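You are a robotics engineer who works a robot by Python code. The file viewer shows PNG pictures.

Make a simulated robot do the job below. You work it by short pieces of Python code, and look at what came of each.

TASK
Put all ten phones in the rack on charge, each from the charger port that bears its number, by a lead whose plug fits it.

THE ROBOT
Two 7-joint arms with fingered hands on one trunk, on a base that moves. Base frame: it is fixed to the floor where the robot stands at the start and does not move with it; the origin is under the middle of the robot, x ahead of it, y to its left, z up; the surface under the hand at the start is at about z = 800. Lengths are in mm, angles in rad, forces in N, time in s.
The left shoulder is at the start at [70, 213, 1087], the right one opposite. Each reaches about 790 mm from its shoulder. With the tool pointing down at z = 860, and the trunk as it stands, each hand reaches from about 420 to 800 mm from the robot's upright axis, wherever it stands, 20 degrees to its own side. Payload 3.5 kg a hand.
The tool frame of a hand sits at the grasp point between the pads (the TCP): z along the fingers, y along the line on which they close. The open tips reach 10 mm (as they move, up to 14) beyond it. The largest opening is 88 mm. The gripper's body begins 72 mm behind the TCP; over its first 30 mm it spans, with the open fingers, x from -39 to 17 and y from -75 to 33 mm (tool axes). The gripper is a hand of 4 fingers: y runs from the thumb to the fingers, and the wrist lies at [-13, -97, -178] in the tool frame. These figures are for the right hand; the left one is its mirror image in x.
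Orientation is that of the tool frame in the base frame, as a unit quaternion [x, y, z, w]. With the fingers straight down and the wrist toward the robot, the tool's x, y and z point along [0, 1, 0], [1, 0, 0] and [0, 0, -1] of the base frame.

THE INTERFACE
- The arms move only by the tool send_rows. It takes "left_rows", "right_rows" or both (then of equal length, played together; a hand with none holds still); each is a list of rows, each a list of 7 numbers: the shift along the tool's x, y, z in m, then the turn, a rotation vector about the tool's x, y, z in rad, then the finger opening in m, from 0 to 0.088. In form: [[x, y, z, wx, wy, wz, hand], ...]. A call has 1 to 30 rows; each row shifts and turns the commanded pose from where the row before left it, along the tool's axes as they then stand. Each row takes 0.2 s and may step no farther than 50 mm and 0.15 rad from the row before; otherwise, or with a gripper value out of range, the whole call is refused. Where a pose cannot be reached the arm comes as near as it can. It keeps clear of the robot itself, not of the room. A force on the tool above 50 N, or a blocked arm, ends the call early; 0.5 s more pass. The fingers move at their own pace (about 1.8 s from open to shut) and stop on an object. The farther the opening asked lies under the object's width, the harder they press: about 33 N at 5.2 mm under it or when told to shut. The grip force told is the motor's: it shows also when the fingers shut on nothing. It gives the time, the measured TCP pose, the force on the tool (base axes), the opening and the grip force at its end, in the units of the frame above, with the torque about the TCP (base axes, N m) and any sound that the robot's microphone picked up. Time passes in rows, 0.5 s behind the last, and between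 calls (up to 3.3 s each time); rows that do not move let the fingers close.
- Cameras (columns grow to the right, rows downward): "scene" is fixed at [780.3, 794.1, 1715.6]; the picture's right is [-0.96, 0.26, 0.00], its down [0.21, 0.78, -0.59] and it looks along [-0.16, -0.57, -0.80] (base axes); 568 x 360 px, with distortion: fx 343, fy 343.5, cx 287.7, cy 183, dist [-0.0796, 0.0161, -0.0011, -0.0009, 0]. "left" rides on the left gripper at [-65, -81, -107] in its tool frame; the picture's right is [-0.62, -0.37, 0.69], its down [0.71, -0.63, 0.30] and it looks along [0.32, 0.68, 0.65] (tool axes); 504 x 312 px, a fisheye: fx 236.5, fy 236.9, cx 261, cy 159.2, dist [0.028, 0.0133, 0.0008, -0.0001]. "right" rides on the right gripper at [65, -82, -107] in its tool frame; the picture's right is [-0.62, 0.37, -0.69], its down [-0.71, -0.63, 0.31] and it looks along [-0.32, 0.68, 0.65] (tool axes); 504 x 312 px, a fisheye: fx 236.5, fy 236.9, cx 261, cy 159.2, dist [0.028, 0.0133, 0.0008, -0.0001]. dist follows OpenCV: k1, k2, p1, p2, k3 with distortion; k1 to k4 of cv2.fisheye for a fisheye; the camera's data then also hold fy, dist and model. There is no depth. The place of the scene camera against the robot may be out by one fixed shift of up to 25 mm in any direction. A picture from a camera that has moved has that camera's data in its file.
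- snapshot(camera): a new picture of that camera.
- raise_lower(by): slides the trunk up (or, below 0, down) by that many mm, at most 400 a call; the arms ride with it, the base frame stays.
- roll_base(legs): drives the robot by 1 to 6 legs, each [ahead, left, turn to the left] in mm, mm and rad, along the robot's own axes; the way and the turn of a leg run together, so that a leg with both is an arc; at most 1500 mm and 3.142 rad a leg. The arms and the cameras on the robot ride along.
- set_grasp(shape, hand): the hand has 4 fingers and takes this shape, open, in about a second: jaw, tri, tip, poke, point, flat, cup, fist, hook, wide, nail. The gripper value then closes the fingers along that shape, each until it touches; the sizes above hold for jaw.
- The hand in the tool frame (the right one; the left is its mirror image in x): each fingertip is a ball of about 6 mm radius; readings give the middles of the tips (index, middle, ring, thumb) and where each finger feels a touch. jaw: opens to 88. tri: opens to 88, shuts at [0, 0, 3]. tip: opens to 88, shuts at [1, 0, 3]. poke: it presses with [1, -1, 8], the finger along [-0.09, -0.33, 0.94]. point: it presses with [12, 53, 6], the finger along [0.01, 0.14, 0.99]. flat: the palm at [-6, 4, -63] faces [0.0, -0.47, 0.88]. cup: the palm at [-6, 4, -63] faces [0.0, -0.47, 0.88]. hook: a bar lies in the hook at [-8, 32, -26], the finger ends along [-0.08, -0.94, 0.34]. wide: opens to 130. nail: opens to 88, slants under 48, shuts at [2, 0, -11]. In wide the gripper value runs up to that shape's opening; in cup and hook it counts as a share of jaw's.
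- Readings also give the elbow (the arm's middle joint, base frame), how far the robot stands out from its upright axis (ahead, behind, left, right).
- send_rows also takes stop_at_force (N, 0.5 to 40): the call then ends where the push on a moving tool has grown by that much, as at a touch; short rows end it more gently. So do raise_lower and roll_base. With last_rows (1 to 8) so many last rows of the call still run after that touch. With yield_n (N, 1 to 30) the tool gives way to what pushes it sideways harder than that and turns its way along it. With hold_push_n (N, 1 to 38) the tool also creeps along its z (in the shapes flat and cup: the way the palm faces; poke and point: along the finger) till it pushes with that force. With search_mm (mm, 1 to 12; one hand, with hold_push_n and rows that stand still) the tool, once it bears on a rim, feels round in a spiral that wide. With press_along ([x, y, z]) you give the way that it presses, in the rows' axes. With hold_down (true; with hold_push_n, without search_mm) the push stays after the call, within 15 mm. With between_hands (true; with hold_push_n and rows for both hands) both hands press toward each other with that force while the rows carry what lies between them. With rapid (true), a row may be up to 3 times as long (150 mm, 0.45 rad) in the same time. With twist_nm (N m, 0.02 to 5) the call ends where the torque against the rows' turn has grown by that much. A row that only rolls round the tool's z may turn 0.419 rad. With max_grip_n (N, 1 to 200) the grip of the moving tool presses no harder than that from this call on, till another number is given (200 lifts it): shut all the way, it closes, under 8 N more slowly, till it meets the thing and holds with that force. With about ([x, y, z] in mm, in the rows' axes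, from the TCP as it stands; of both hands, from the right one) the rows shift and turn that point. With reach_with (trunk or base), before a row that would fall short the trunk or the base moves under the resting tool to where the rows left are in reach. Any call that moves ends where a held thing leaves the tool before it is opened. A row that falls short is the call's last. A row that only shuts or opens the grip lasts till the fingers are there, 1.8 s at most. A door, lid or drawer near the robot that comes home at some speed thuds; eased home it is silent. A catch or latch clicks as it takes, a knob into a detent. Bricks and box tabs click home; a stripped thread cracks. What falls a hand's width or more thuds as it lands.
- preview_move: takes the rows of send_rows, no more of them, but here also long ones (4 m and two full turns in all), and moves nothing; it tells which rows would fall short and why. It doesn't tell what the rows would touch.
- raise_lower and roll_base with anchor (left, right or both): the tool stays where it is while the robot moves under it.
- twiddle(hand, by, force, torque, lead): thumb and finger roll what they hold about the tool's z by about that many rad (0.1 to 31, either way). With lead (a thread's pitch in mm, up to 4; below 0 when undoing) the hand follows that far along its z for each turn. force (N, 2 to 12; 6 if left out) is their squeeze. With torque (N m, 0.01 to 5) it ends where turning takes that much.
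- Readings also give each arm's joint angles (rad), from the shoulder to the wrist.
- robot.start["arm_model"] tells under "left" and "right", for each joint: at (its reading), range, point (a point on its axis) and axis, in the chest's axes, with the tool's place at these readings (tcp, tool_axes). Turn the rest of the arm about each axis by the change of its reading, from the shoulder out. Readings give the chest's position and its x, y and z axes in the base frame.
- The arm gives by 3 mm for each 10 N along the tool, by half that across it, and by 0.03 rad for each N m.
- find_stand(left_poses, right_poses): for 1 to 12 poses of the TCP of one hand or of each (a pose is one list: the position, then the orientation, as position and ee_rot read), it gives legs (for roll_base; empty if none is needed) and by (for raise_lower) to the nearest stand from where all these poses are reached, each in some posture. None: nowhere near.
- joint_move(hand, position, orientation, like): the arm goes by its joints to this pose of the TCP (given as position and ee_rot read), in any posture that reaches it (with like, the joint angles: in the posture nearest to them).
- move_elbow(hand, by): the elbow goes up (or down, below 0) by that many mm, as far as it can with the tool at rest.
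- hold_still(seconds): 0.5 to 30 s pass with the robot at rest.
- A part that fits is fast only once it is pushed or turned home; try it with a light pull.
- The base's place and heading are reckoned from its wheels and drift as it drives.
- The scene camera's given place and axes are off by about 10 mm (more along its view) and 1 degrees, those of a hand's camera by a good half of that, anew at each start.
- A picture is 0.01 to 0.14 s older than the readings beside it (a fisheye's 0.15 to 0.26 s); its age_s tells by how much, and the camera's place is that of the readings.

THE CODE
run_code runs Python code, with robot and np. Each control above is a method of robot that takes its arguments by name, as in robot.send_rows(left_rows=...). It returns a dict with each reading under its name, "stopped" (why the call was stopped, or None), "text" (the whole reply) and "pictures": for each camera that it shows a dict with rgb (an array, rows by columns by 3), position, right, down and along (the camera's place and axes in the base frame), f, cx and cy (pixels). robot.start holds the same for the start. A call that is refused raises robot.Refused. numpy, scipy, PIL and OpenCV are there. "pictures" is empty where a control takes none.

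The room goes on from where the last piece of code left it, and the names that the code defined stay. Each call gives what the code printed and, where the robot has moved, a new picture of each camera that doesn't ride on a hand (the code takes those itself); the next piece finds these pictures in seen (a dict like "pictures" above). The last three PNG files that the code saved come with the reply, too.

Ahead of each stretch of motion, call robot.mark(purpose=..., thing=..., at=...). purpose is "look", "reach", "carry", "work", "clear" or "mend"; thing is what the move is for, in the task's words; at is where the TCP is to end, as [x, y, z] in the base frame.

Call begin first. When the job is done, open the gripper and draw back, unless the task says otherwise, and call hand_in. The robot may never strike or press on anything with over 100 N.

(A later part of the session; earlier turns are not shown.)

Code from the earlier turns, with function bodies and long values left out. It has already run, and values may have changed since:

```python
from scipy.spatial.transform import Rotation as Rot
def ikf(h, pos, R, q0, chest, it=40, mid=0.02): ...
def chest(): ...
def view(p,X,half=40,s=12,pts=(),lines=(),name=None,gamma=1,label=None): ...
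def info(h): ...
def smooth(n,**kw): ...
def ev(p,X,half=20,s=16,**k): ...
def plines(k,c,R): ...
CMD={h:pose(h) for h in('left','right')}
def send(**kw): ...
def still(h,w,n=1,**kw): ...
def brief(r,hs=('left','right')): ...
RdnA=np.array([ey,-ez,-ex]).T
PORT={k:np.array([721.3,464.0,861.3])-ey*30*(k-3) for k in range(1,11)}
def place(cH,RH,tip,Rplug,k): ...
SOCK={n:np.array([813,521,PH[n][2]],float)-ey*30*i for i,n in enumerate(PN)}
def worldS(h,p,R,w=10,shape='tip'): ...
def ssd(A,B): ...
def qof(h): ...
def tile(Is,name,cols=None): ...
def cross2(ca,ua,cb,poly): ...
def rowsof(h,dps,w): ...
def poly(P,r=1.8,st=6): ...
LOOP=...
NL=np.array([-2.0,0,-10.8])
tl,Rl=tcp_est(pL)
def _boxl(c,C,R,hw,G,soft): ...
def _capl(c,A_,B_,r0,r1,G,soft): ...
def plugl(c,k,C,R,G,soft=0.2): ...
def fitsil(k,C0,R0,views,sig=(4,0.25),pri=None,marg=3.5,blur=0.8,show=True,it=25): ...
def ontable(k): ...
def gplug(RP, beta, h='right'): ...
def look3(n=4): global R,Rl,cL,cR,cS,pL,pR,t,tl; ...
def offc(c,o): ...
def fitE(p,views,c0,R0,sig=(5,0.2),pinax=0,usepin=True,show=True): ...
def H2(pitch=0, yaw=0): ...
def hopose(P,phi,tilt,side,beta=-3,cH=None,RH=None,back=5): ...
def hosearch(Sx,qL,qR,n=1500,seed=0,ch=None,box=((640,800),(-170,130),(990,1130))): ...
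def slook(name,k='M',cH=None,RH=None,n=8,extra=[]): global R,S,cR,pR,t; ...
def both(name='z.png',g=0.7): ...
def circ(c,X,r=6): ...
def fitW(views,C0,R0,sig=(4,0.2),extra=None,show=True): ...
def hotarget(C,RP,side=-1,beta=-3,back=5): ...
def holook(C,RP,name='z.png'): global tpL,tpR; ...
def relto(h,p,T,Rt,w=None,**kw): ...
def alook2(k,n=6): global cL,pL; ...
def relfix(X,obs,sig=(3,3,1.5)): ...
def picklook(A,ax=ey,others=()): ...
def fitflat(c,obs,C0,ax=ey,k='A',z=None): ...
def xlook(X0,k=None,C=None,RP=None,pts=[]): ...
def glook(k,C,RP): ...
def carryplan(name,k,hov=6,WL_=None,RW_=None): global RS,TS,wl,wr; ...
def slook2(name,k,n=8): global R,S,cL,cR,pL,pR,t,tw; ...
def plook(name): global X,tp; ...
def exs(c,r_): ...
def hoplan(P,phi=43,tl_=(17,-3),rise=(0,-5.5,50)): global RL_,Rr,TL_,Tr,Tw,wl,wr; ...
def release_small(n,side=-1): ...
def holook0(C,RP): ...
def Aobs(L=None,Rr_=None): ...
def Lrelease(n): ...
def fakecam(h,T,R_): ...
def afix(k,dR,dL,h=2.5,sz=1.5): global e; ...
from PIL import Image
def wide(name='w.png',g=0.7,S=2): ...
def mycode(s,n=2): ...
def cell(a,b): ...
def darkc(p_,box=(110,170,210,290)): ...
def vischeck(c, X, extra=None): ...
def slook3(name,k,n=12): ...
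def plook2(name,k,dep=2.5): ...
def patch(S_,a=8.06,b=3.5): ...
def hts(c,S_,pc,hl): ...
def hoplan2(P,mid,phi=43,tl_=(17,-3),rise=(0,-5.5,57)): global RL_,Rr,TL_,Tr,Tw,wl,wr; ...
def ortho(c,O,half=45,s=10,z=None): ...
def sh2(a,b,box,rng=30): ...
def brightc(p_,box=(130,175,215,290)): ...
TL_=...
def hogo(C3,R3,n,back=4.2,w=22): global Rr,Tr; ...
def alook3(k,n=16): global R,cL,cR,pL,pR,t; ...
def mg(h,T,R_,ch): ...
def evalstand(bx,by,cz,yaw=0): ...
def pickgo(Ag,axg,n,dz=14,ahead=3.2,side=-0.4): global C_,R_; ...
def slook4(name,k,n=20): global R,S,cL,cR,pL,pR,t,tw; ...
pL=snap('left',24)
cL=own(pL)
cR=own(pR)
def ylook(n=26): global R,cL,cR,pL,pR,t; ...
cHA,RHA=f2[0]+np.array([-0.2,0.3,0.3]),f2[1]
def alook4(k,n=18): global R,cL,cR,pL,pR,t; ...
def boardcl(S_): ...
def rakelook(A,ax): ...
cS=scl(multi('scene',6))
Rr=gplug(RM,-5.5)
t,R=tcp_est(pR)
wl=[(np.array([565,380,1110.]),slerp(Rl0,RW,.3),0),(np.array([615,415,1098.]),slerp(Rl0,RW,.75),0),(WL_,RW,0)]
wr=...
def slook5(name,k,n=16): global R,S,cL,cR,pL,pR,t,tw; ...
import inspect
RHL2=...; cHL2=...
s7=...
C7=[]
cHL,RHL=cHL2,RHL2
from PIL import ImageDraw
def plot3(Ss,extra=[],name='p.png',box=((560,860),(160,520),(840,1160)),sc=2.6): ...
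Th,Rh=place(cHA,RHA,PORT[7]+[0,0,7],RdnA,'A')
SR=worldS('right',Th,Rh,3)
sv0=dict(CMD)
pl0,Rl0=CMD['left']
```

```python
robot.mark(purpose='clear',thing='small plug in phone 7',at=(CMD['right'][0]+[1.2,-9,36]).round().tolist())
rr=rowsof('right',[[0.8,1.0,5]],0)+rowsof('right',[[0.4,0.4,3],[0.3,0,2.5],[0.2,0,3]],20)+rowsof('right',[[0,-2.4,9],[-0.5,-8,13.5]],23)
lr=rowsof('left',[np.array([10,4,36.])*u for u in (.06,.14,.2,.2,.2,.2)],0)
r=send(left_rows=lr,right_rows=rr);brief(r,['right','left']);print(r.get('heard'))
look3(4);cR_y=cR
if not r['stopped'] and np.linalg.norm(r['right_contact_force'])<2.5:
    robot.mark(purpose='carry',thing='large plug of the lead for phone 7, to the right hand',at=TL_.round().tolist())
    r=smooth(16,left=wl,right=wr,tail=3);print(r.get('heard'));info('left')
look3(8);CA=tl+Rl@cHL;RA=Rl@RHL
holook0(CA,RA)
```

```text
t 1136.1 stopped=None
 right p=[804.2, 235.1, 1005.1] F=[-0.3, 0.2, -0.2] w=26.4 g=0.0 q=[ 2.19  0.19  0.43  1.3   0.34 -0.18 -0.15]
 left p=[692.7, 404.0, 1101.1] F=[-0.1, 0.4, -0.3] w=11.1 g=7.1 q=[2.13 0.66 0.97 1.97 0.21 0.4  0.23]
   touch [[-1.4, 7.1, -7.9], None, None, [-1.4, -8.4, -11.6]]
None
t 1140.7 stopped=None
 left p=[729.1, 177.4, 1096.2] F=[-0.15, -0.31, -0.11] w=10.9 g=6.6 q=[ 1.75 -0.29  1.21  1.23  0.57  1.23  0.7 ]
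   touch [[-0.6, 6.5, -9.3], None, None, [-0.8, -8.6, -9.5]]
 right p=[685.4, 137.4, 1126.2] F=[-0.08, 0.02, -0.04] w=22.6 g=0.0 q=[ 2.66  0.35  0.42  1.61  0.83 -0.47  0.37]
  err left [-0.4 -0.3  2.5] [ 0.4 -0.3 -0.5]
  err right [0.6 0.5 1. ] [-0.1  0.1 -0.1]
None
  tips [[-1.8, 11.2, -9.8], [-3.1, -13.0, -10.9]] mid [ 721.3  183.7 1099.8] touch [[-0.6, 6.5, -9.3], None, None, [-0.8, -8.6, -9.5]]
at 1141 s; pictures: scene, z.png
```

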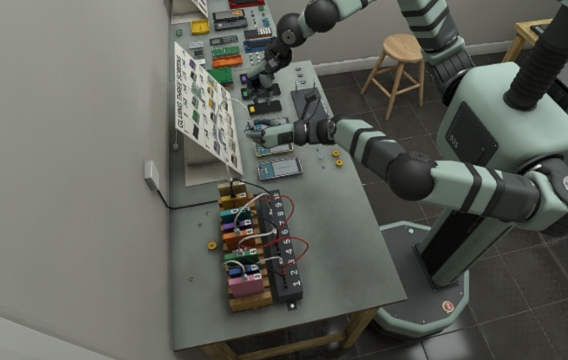

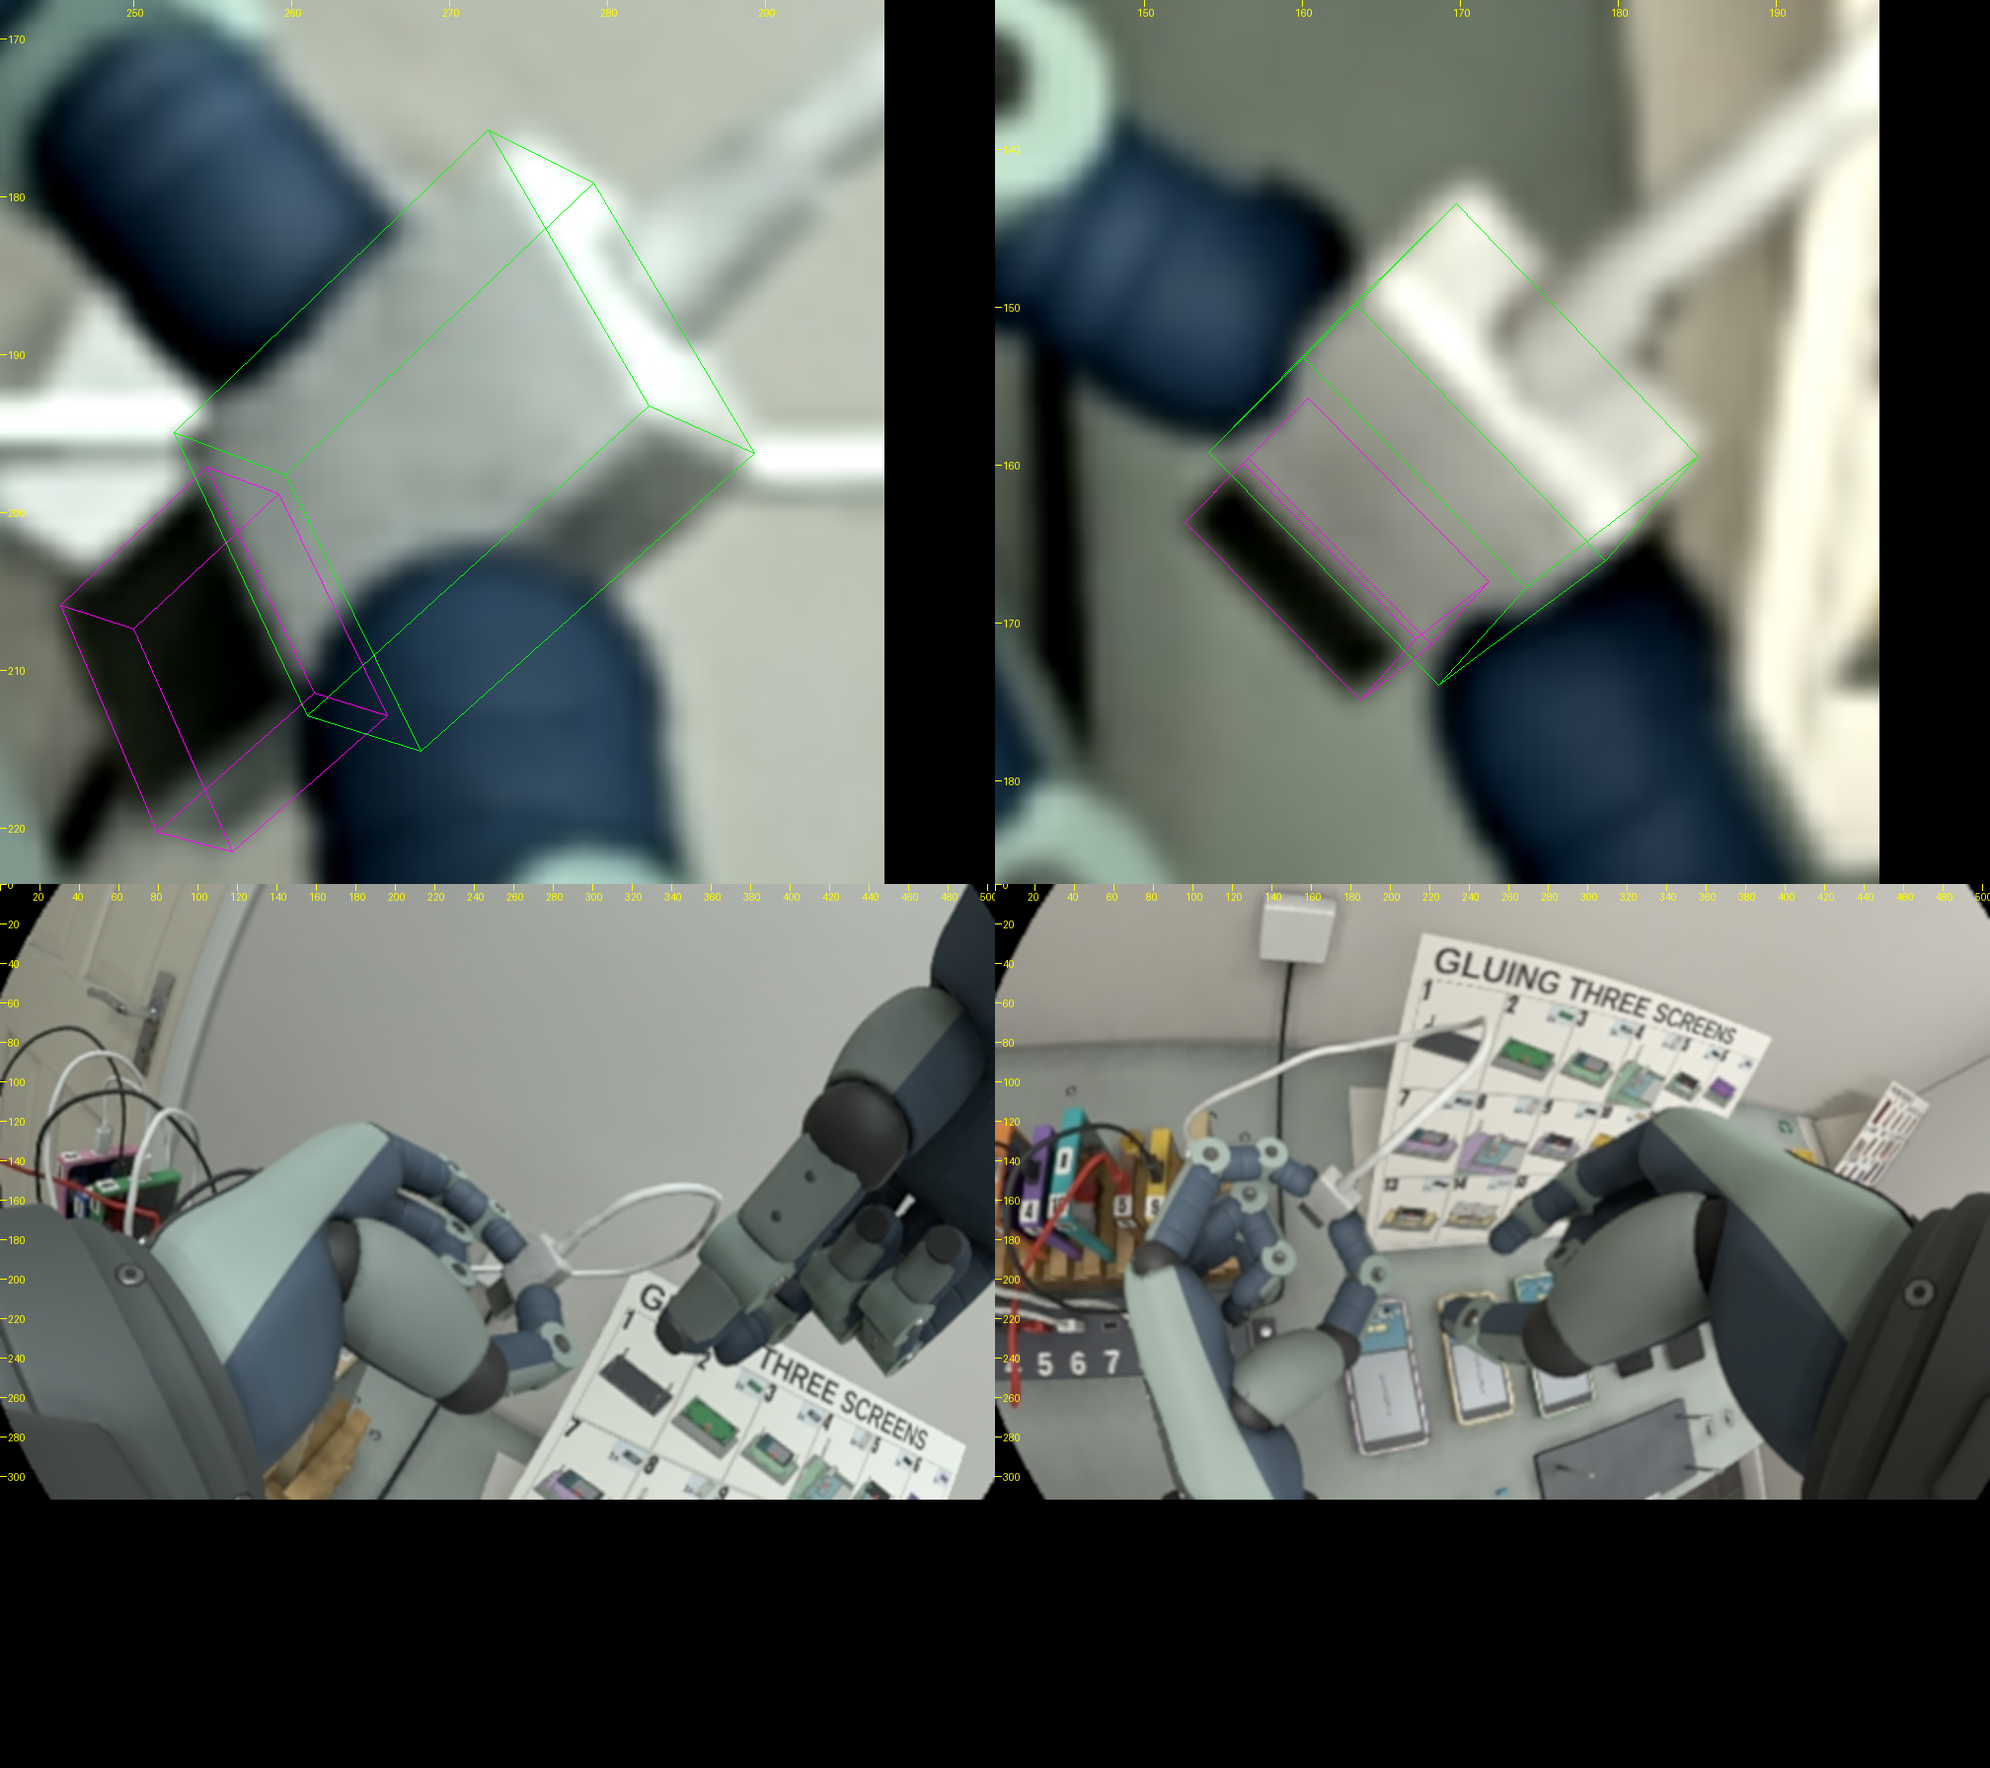

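```python
oL=Aobs({'+b+':(272.6,176),'-b+':(282.6,193.8),'-b-':(289.5,196.3),'+f+':(253.5,195),'+t+':(245.5,206.3),'-t+':(251.5,219.3)})
oR=Aobs({'+b-':(170.3,141.7),'+b+':(164,148.3),'-b+':(180,165),'-b-':(186,158.5),'+f+':(154.5,158.7),'-f+':(168.7,171.8),'+t+':(152.7,163.5),'-t+':(163.7,174.7)})
C3,R3=fitW([(cL,0.8,oL),(cR,0.4,oR)],CA,RA);print(C3-CA,R3.T@(tl+Rl@NL-C3),R3)
Tr,Rr=hotarget(C3,R3,back=4.2);q,e_,m_=ikf('right',Tr,Rr,qof('right'),chest());print(e_,m_,ssd(worldS('right',Tr,Rr,22),worldS('left',tl,Rl,12,'nail')),np.degrees(Rot.from_matrix(Rr@CMD['right'][1].T).as_rotvec()))
assert e_<1 and np.linalg.norm(C3-CA)<5
hogo(C3,R3,7)
```

```text
res [ 0.5  0.4  0.5 -0.5 -0.4 -0.  -0.2 -0.1 -0.2 -0.6 -0.   0.7 -0.   1.   0.4  0.2 -0.3 -0.7 -0.9 -0.3  0.3 -0.4  0.3  0.9 -0.  -0.4  0.1 -0.3] offs [-0.4  0.2  0.1 -0. ] 
 d(local) [ 0.3 -0.1 -0.7] rot(local) [1.5 0.  0.2]
[ 0.71 -0.35  0.04] [0.77 3.96 3.35] [[ 0.73 -0.01 -0.68]
 [ 0.65  0.3   0.7 ]
 [ 0.2  -0.95  0.23]]
1.4210854715202004e-14 0.4625091134039563 3.7012362881182277 [ 1.42  0.78 -0.17]
t 1143.0 stopped=None
 right p=[721.7, 179.1, 1109.4] F=[0.13, -0.61, -0.48] w=22.6 g=0.1 q=[ 2.51  0.24  0.47  1.44  0.8  -0.52  0.42]
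  err right [-0.7  0.8  1.2] [-0.1 -0.2  0.2]
  tips [[-1.8, 11.2, -9.8], [-3.1, -13.0, -10.9]] mid [ 721.   183.2 1099.6] touch [[-0.5, 6.5, -9.3], None, None, [-0.7, -8.1, -10.3]]
R pinch in plug [-0.5 -4.3  1.3]
at 1153 s; pictures: scene, z.png
```

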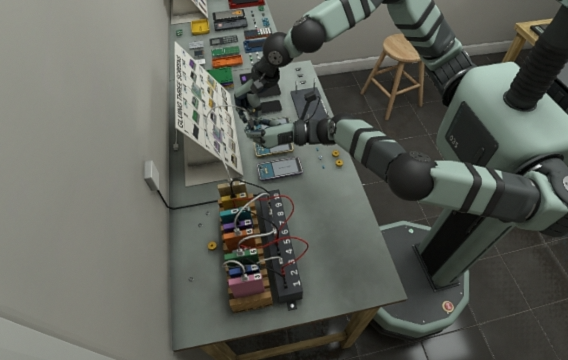

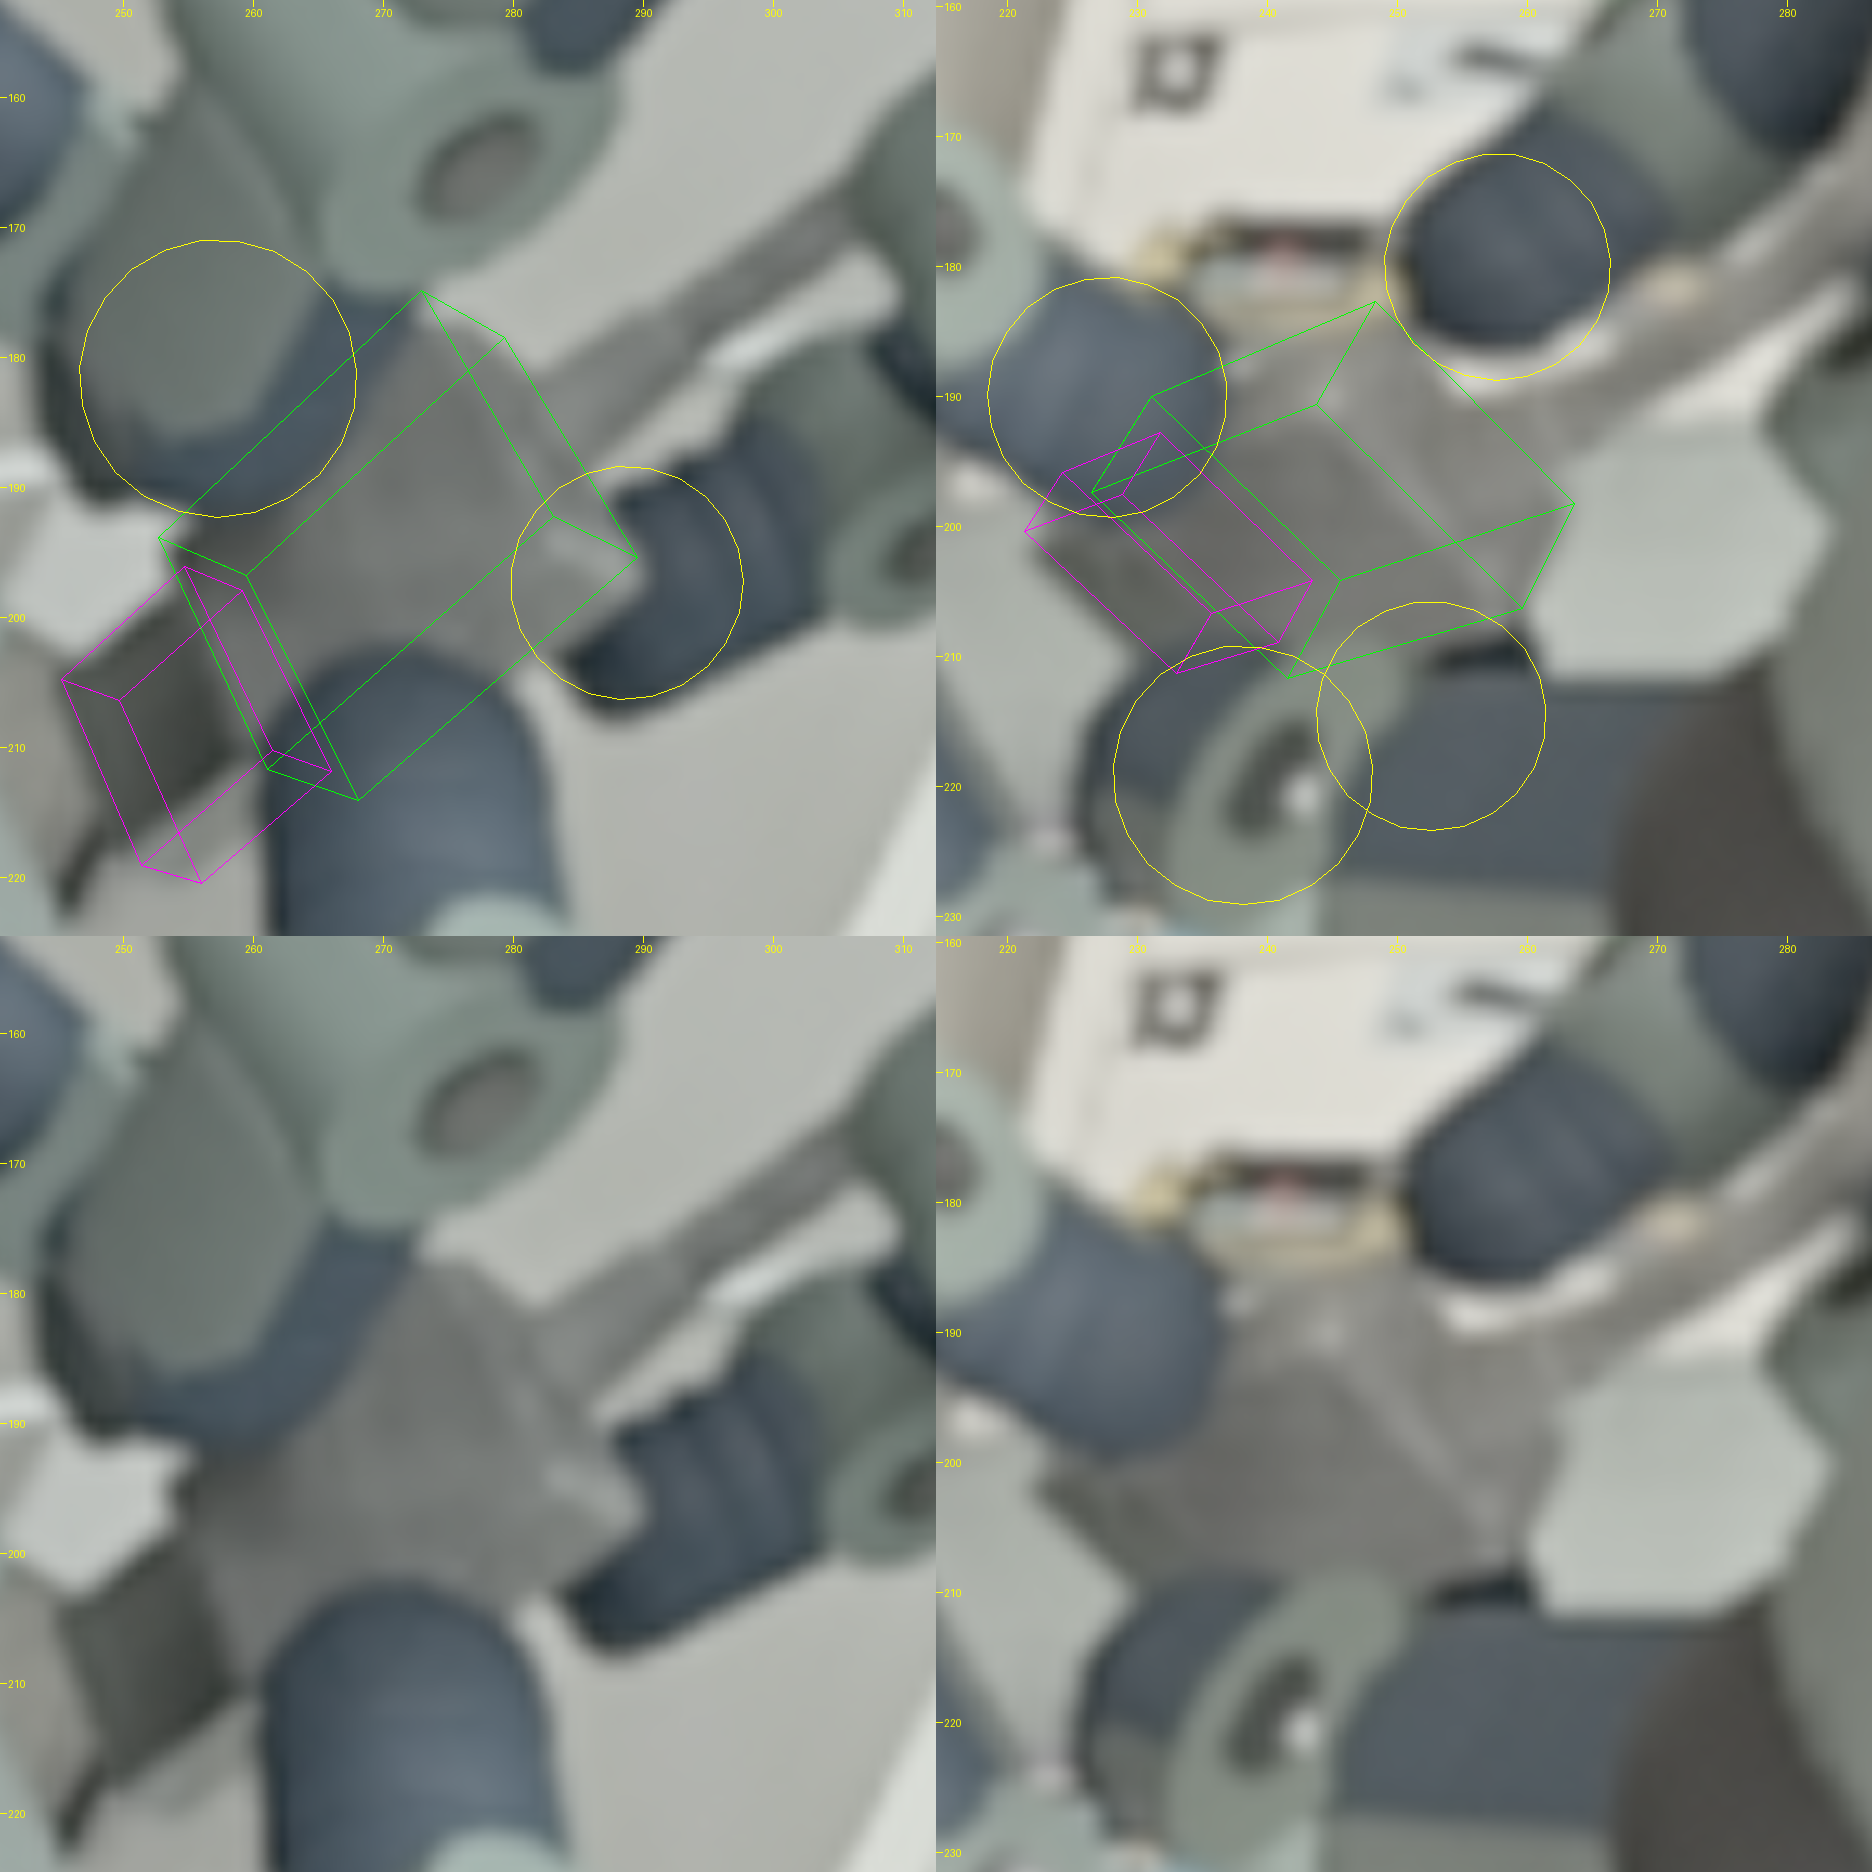

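```python
dv=Rr[:,2]*0.4+Rr[:,0]*0.0+Rr[:,1]*0.7
r=send(right_rows=rowsof('right',[dv],22)+rowsof('right',[dv*0]*3,0),max_grip_n=9);brief(r,['right','left']);info('right');look3(8);holook(C3,R3)
```

```text
t 1158.9 stopped=None
 right p=[724.0, 177.4, 1108.2] F=[0.23, -1.89, 0.24] w=0.2 g=9.1 q=[ 2.51  0.24  0.47  1.44  0.8  -0.52  0.42]
   touch [[6.0, 2.4, 3.3], None, None, [2.2, -6.1, 2.6]]
 left p=[729.6, 178.9, 1095.2] F=[-0.55, 2.08, -0.47] w=11.5 g=6.6 q=[ 1.75 -0.29  1.21  1.24  0.57  1.23  0.7 ]
   touch [[0.4, 7.6, -7.4], None, None, [-1.9, -9.5, -9.4]]
  tips [[6.7, 5.3, 3.6], [0.4, -9.8, 2.6]] mid [ 725.2  182.2 1106.7] touch [[6.0, 2.4, 3.3], None, None, [2.2, -6.1, 2.6]]
R pinch in plug [ 3.3 -3.5  1.4]
at 1159 s; pictures: scene, z.png
```

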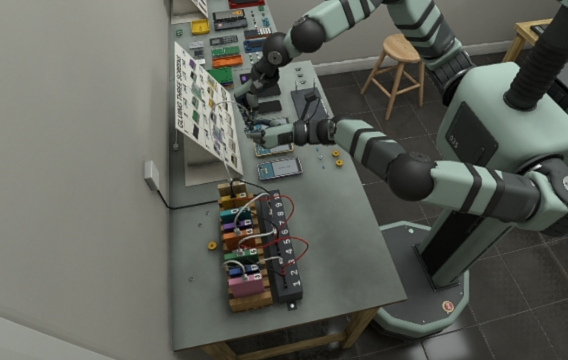

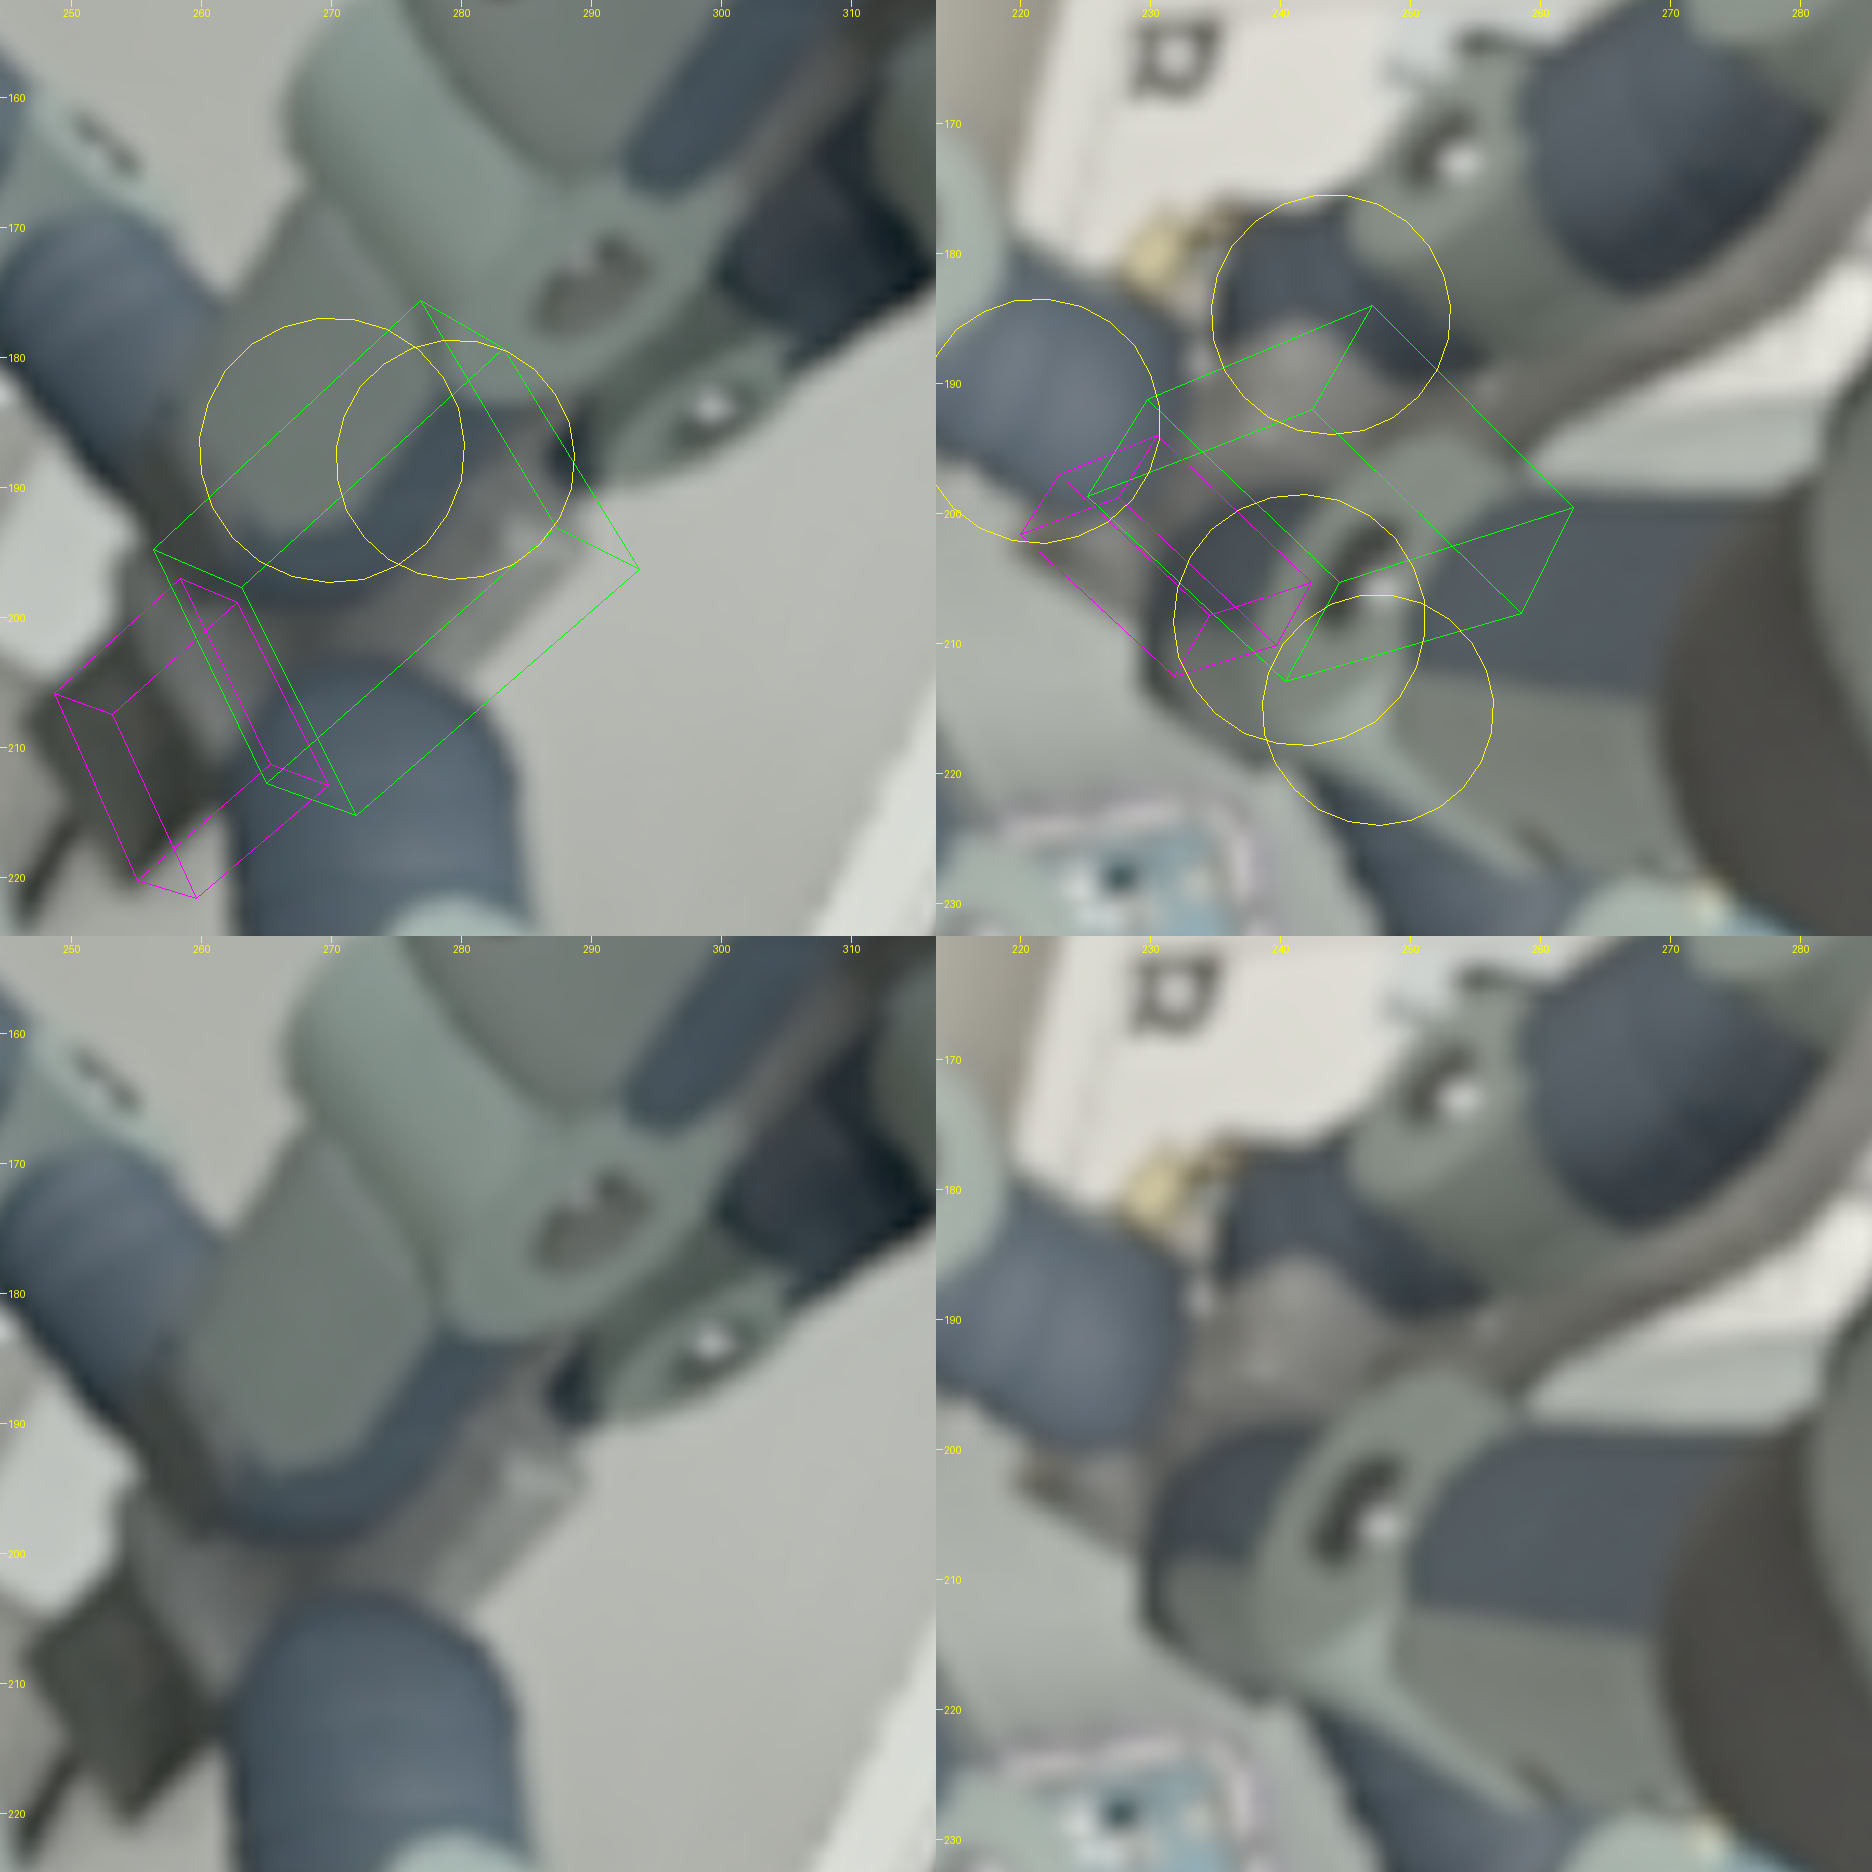

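```python
cHAy,RHAy=cHA.copy(),RHA.copy()
cHA=R.T@(C3-t);RHA=R.T@R3
r=Lrelease(7);r=still('right',0,2);info('right');print(r['right_width']);look3(12)
tile([view(cL,t+R@cHA,22,20,gamma=0.8,lines=plines('A',t+R@cHAy,R@RHAy)),view(cR,(238,198),26,17,gamma=0.8,lines=plines('A',t+R@cHAy,R@RHAy)),ev(cL,t+R@cHA,22,20),ev(cR,(238,198),26,17)],'z.png',2);wide()
```

```text
t 1162.0 stopped=None
 right p=[723.2, 177.7, 1107.4] F=[0.0, 0.5, 1.2] w=0.2 g=9.0 q=[ 2.51  0.24  0.47  1.44  0.8  -0.52  0.42]
   touch [[-1.4, -1.0, 1.8], None, None, [-7.7, -3.7, -1.3]]
  tips [[2.2, -1.9, 2.3], [-11.7, -4.6, -0.1]] mid [ 717.5  177.3 1105.9] touch [[-1.4, -1.0, 1.8], None, None, [-7.7, -3.7, -1.3]]
None
  tips [[2.2, -1.9, 2.3], [-11.7, -4.6, -0.1]] mid [ 717.5  177.4 1105.9] touch [[-0.6, -0.7, 1.7], None, None, [-7.6, -4.2, -0.9]]
0.2
at 1162 s; pictures: scene, z.png, w.png
```

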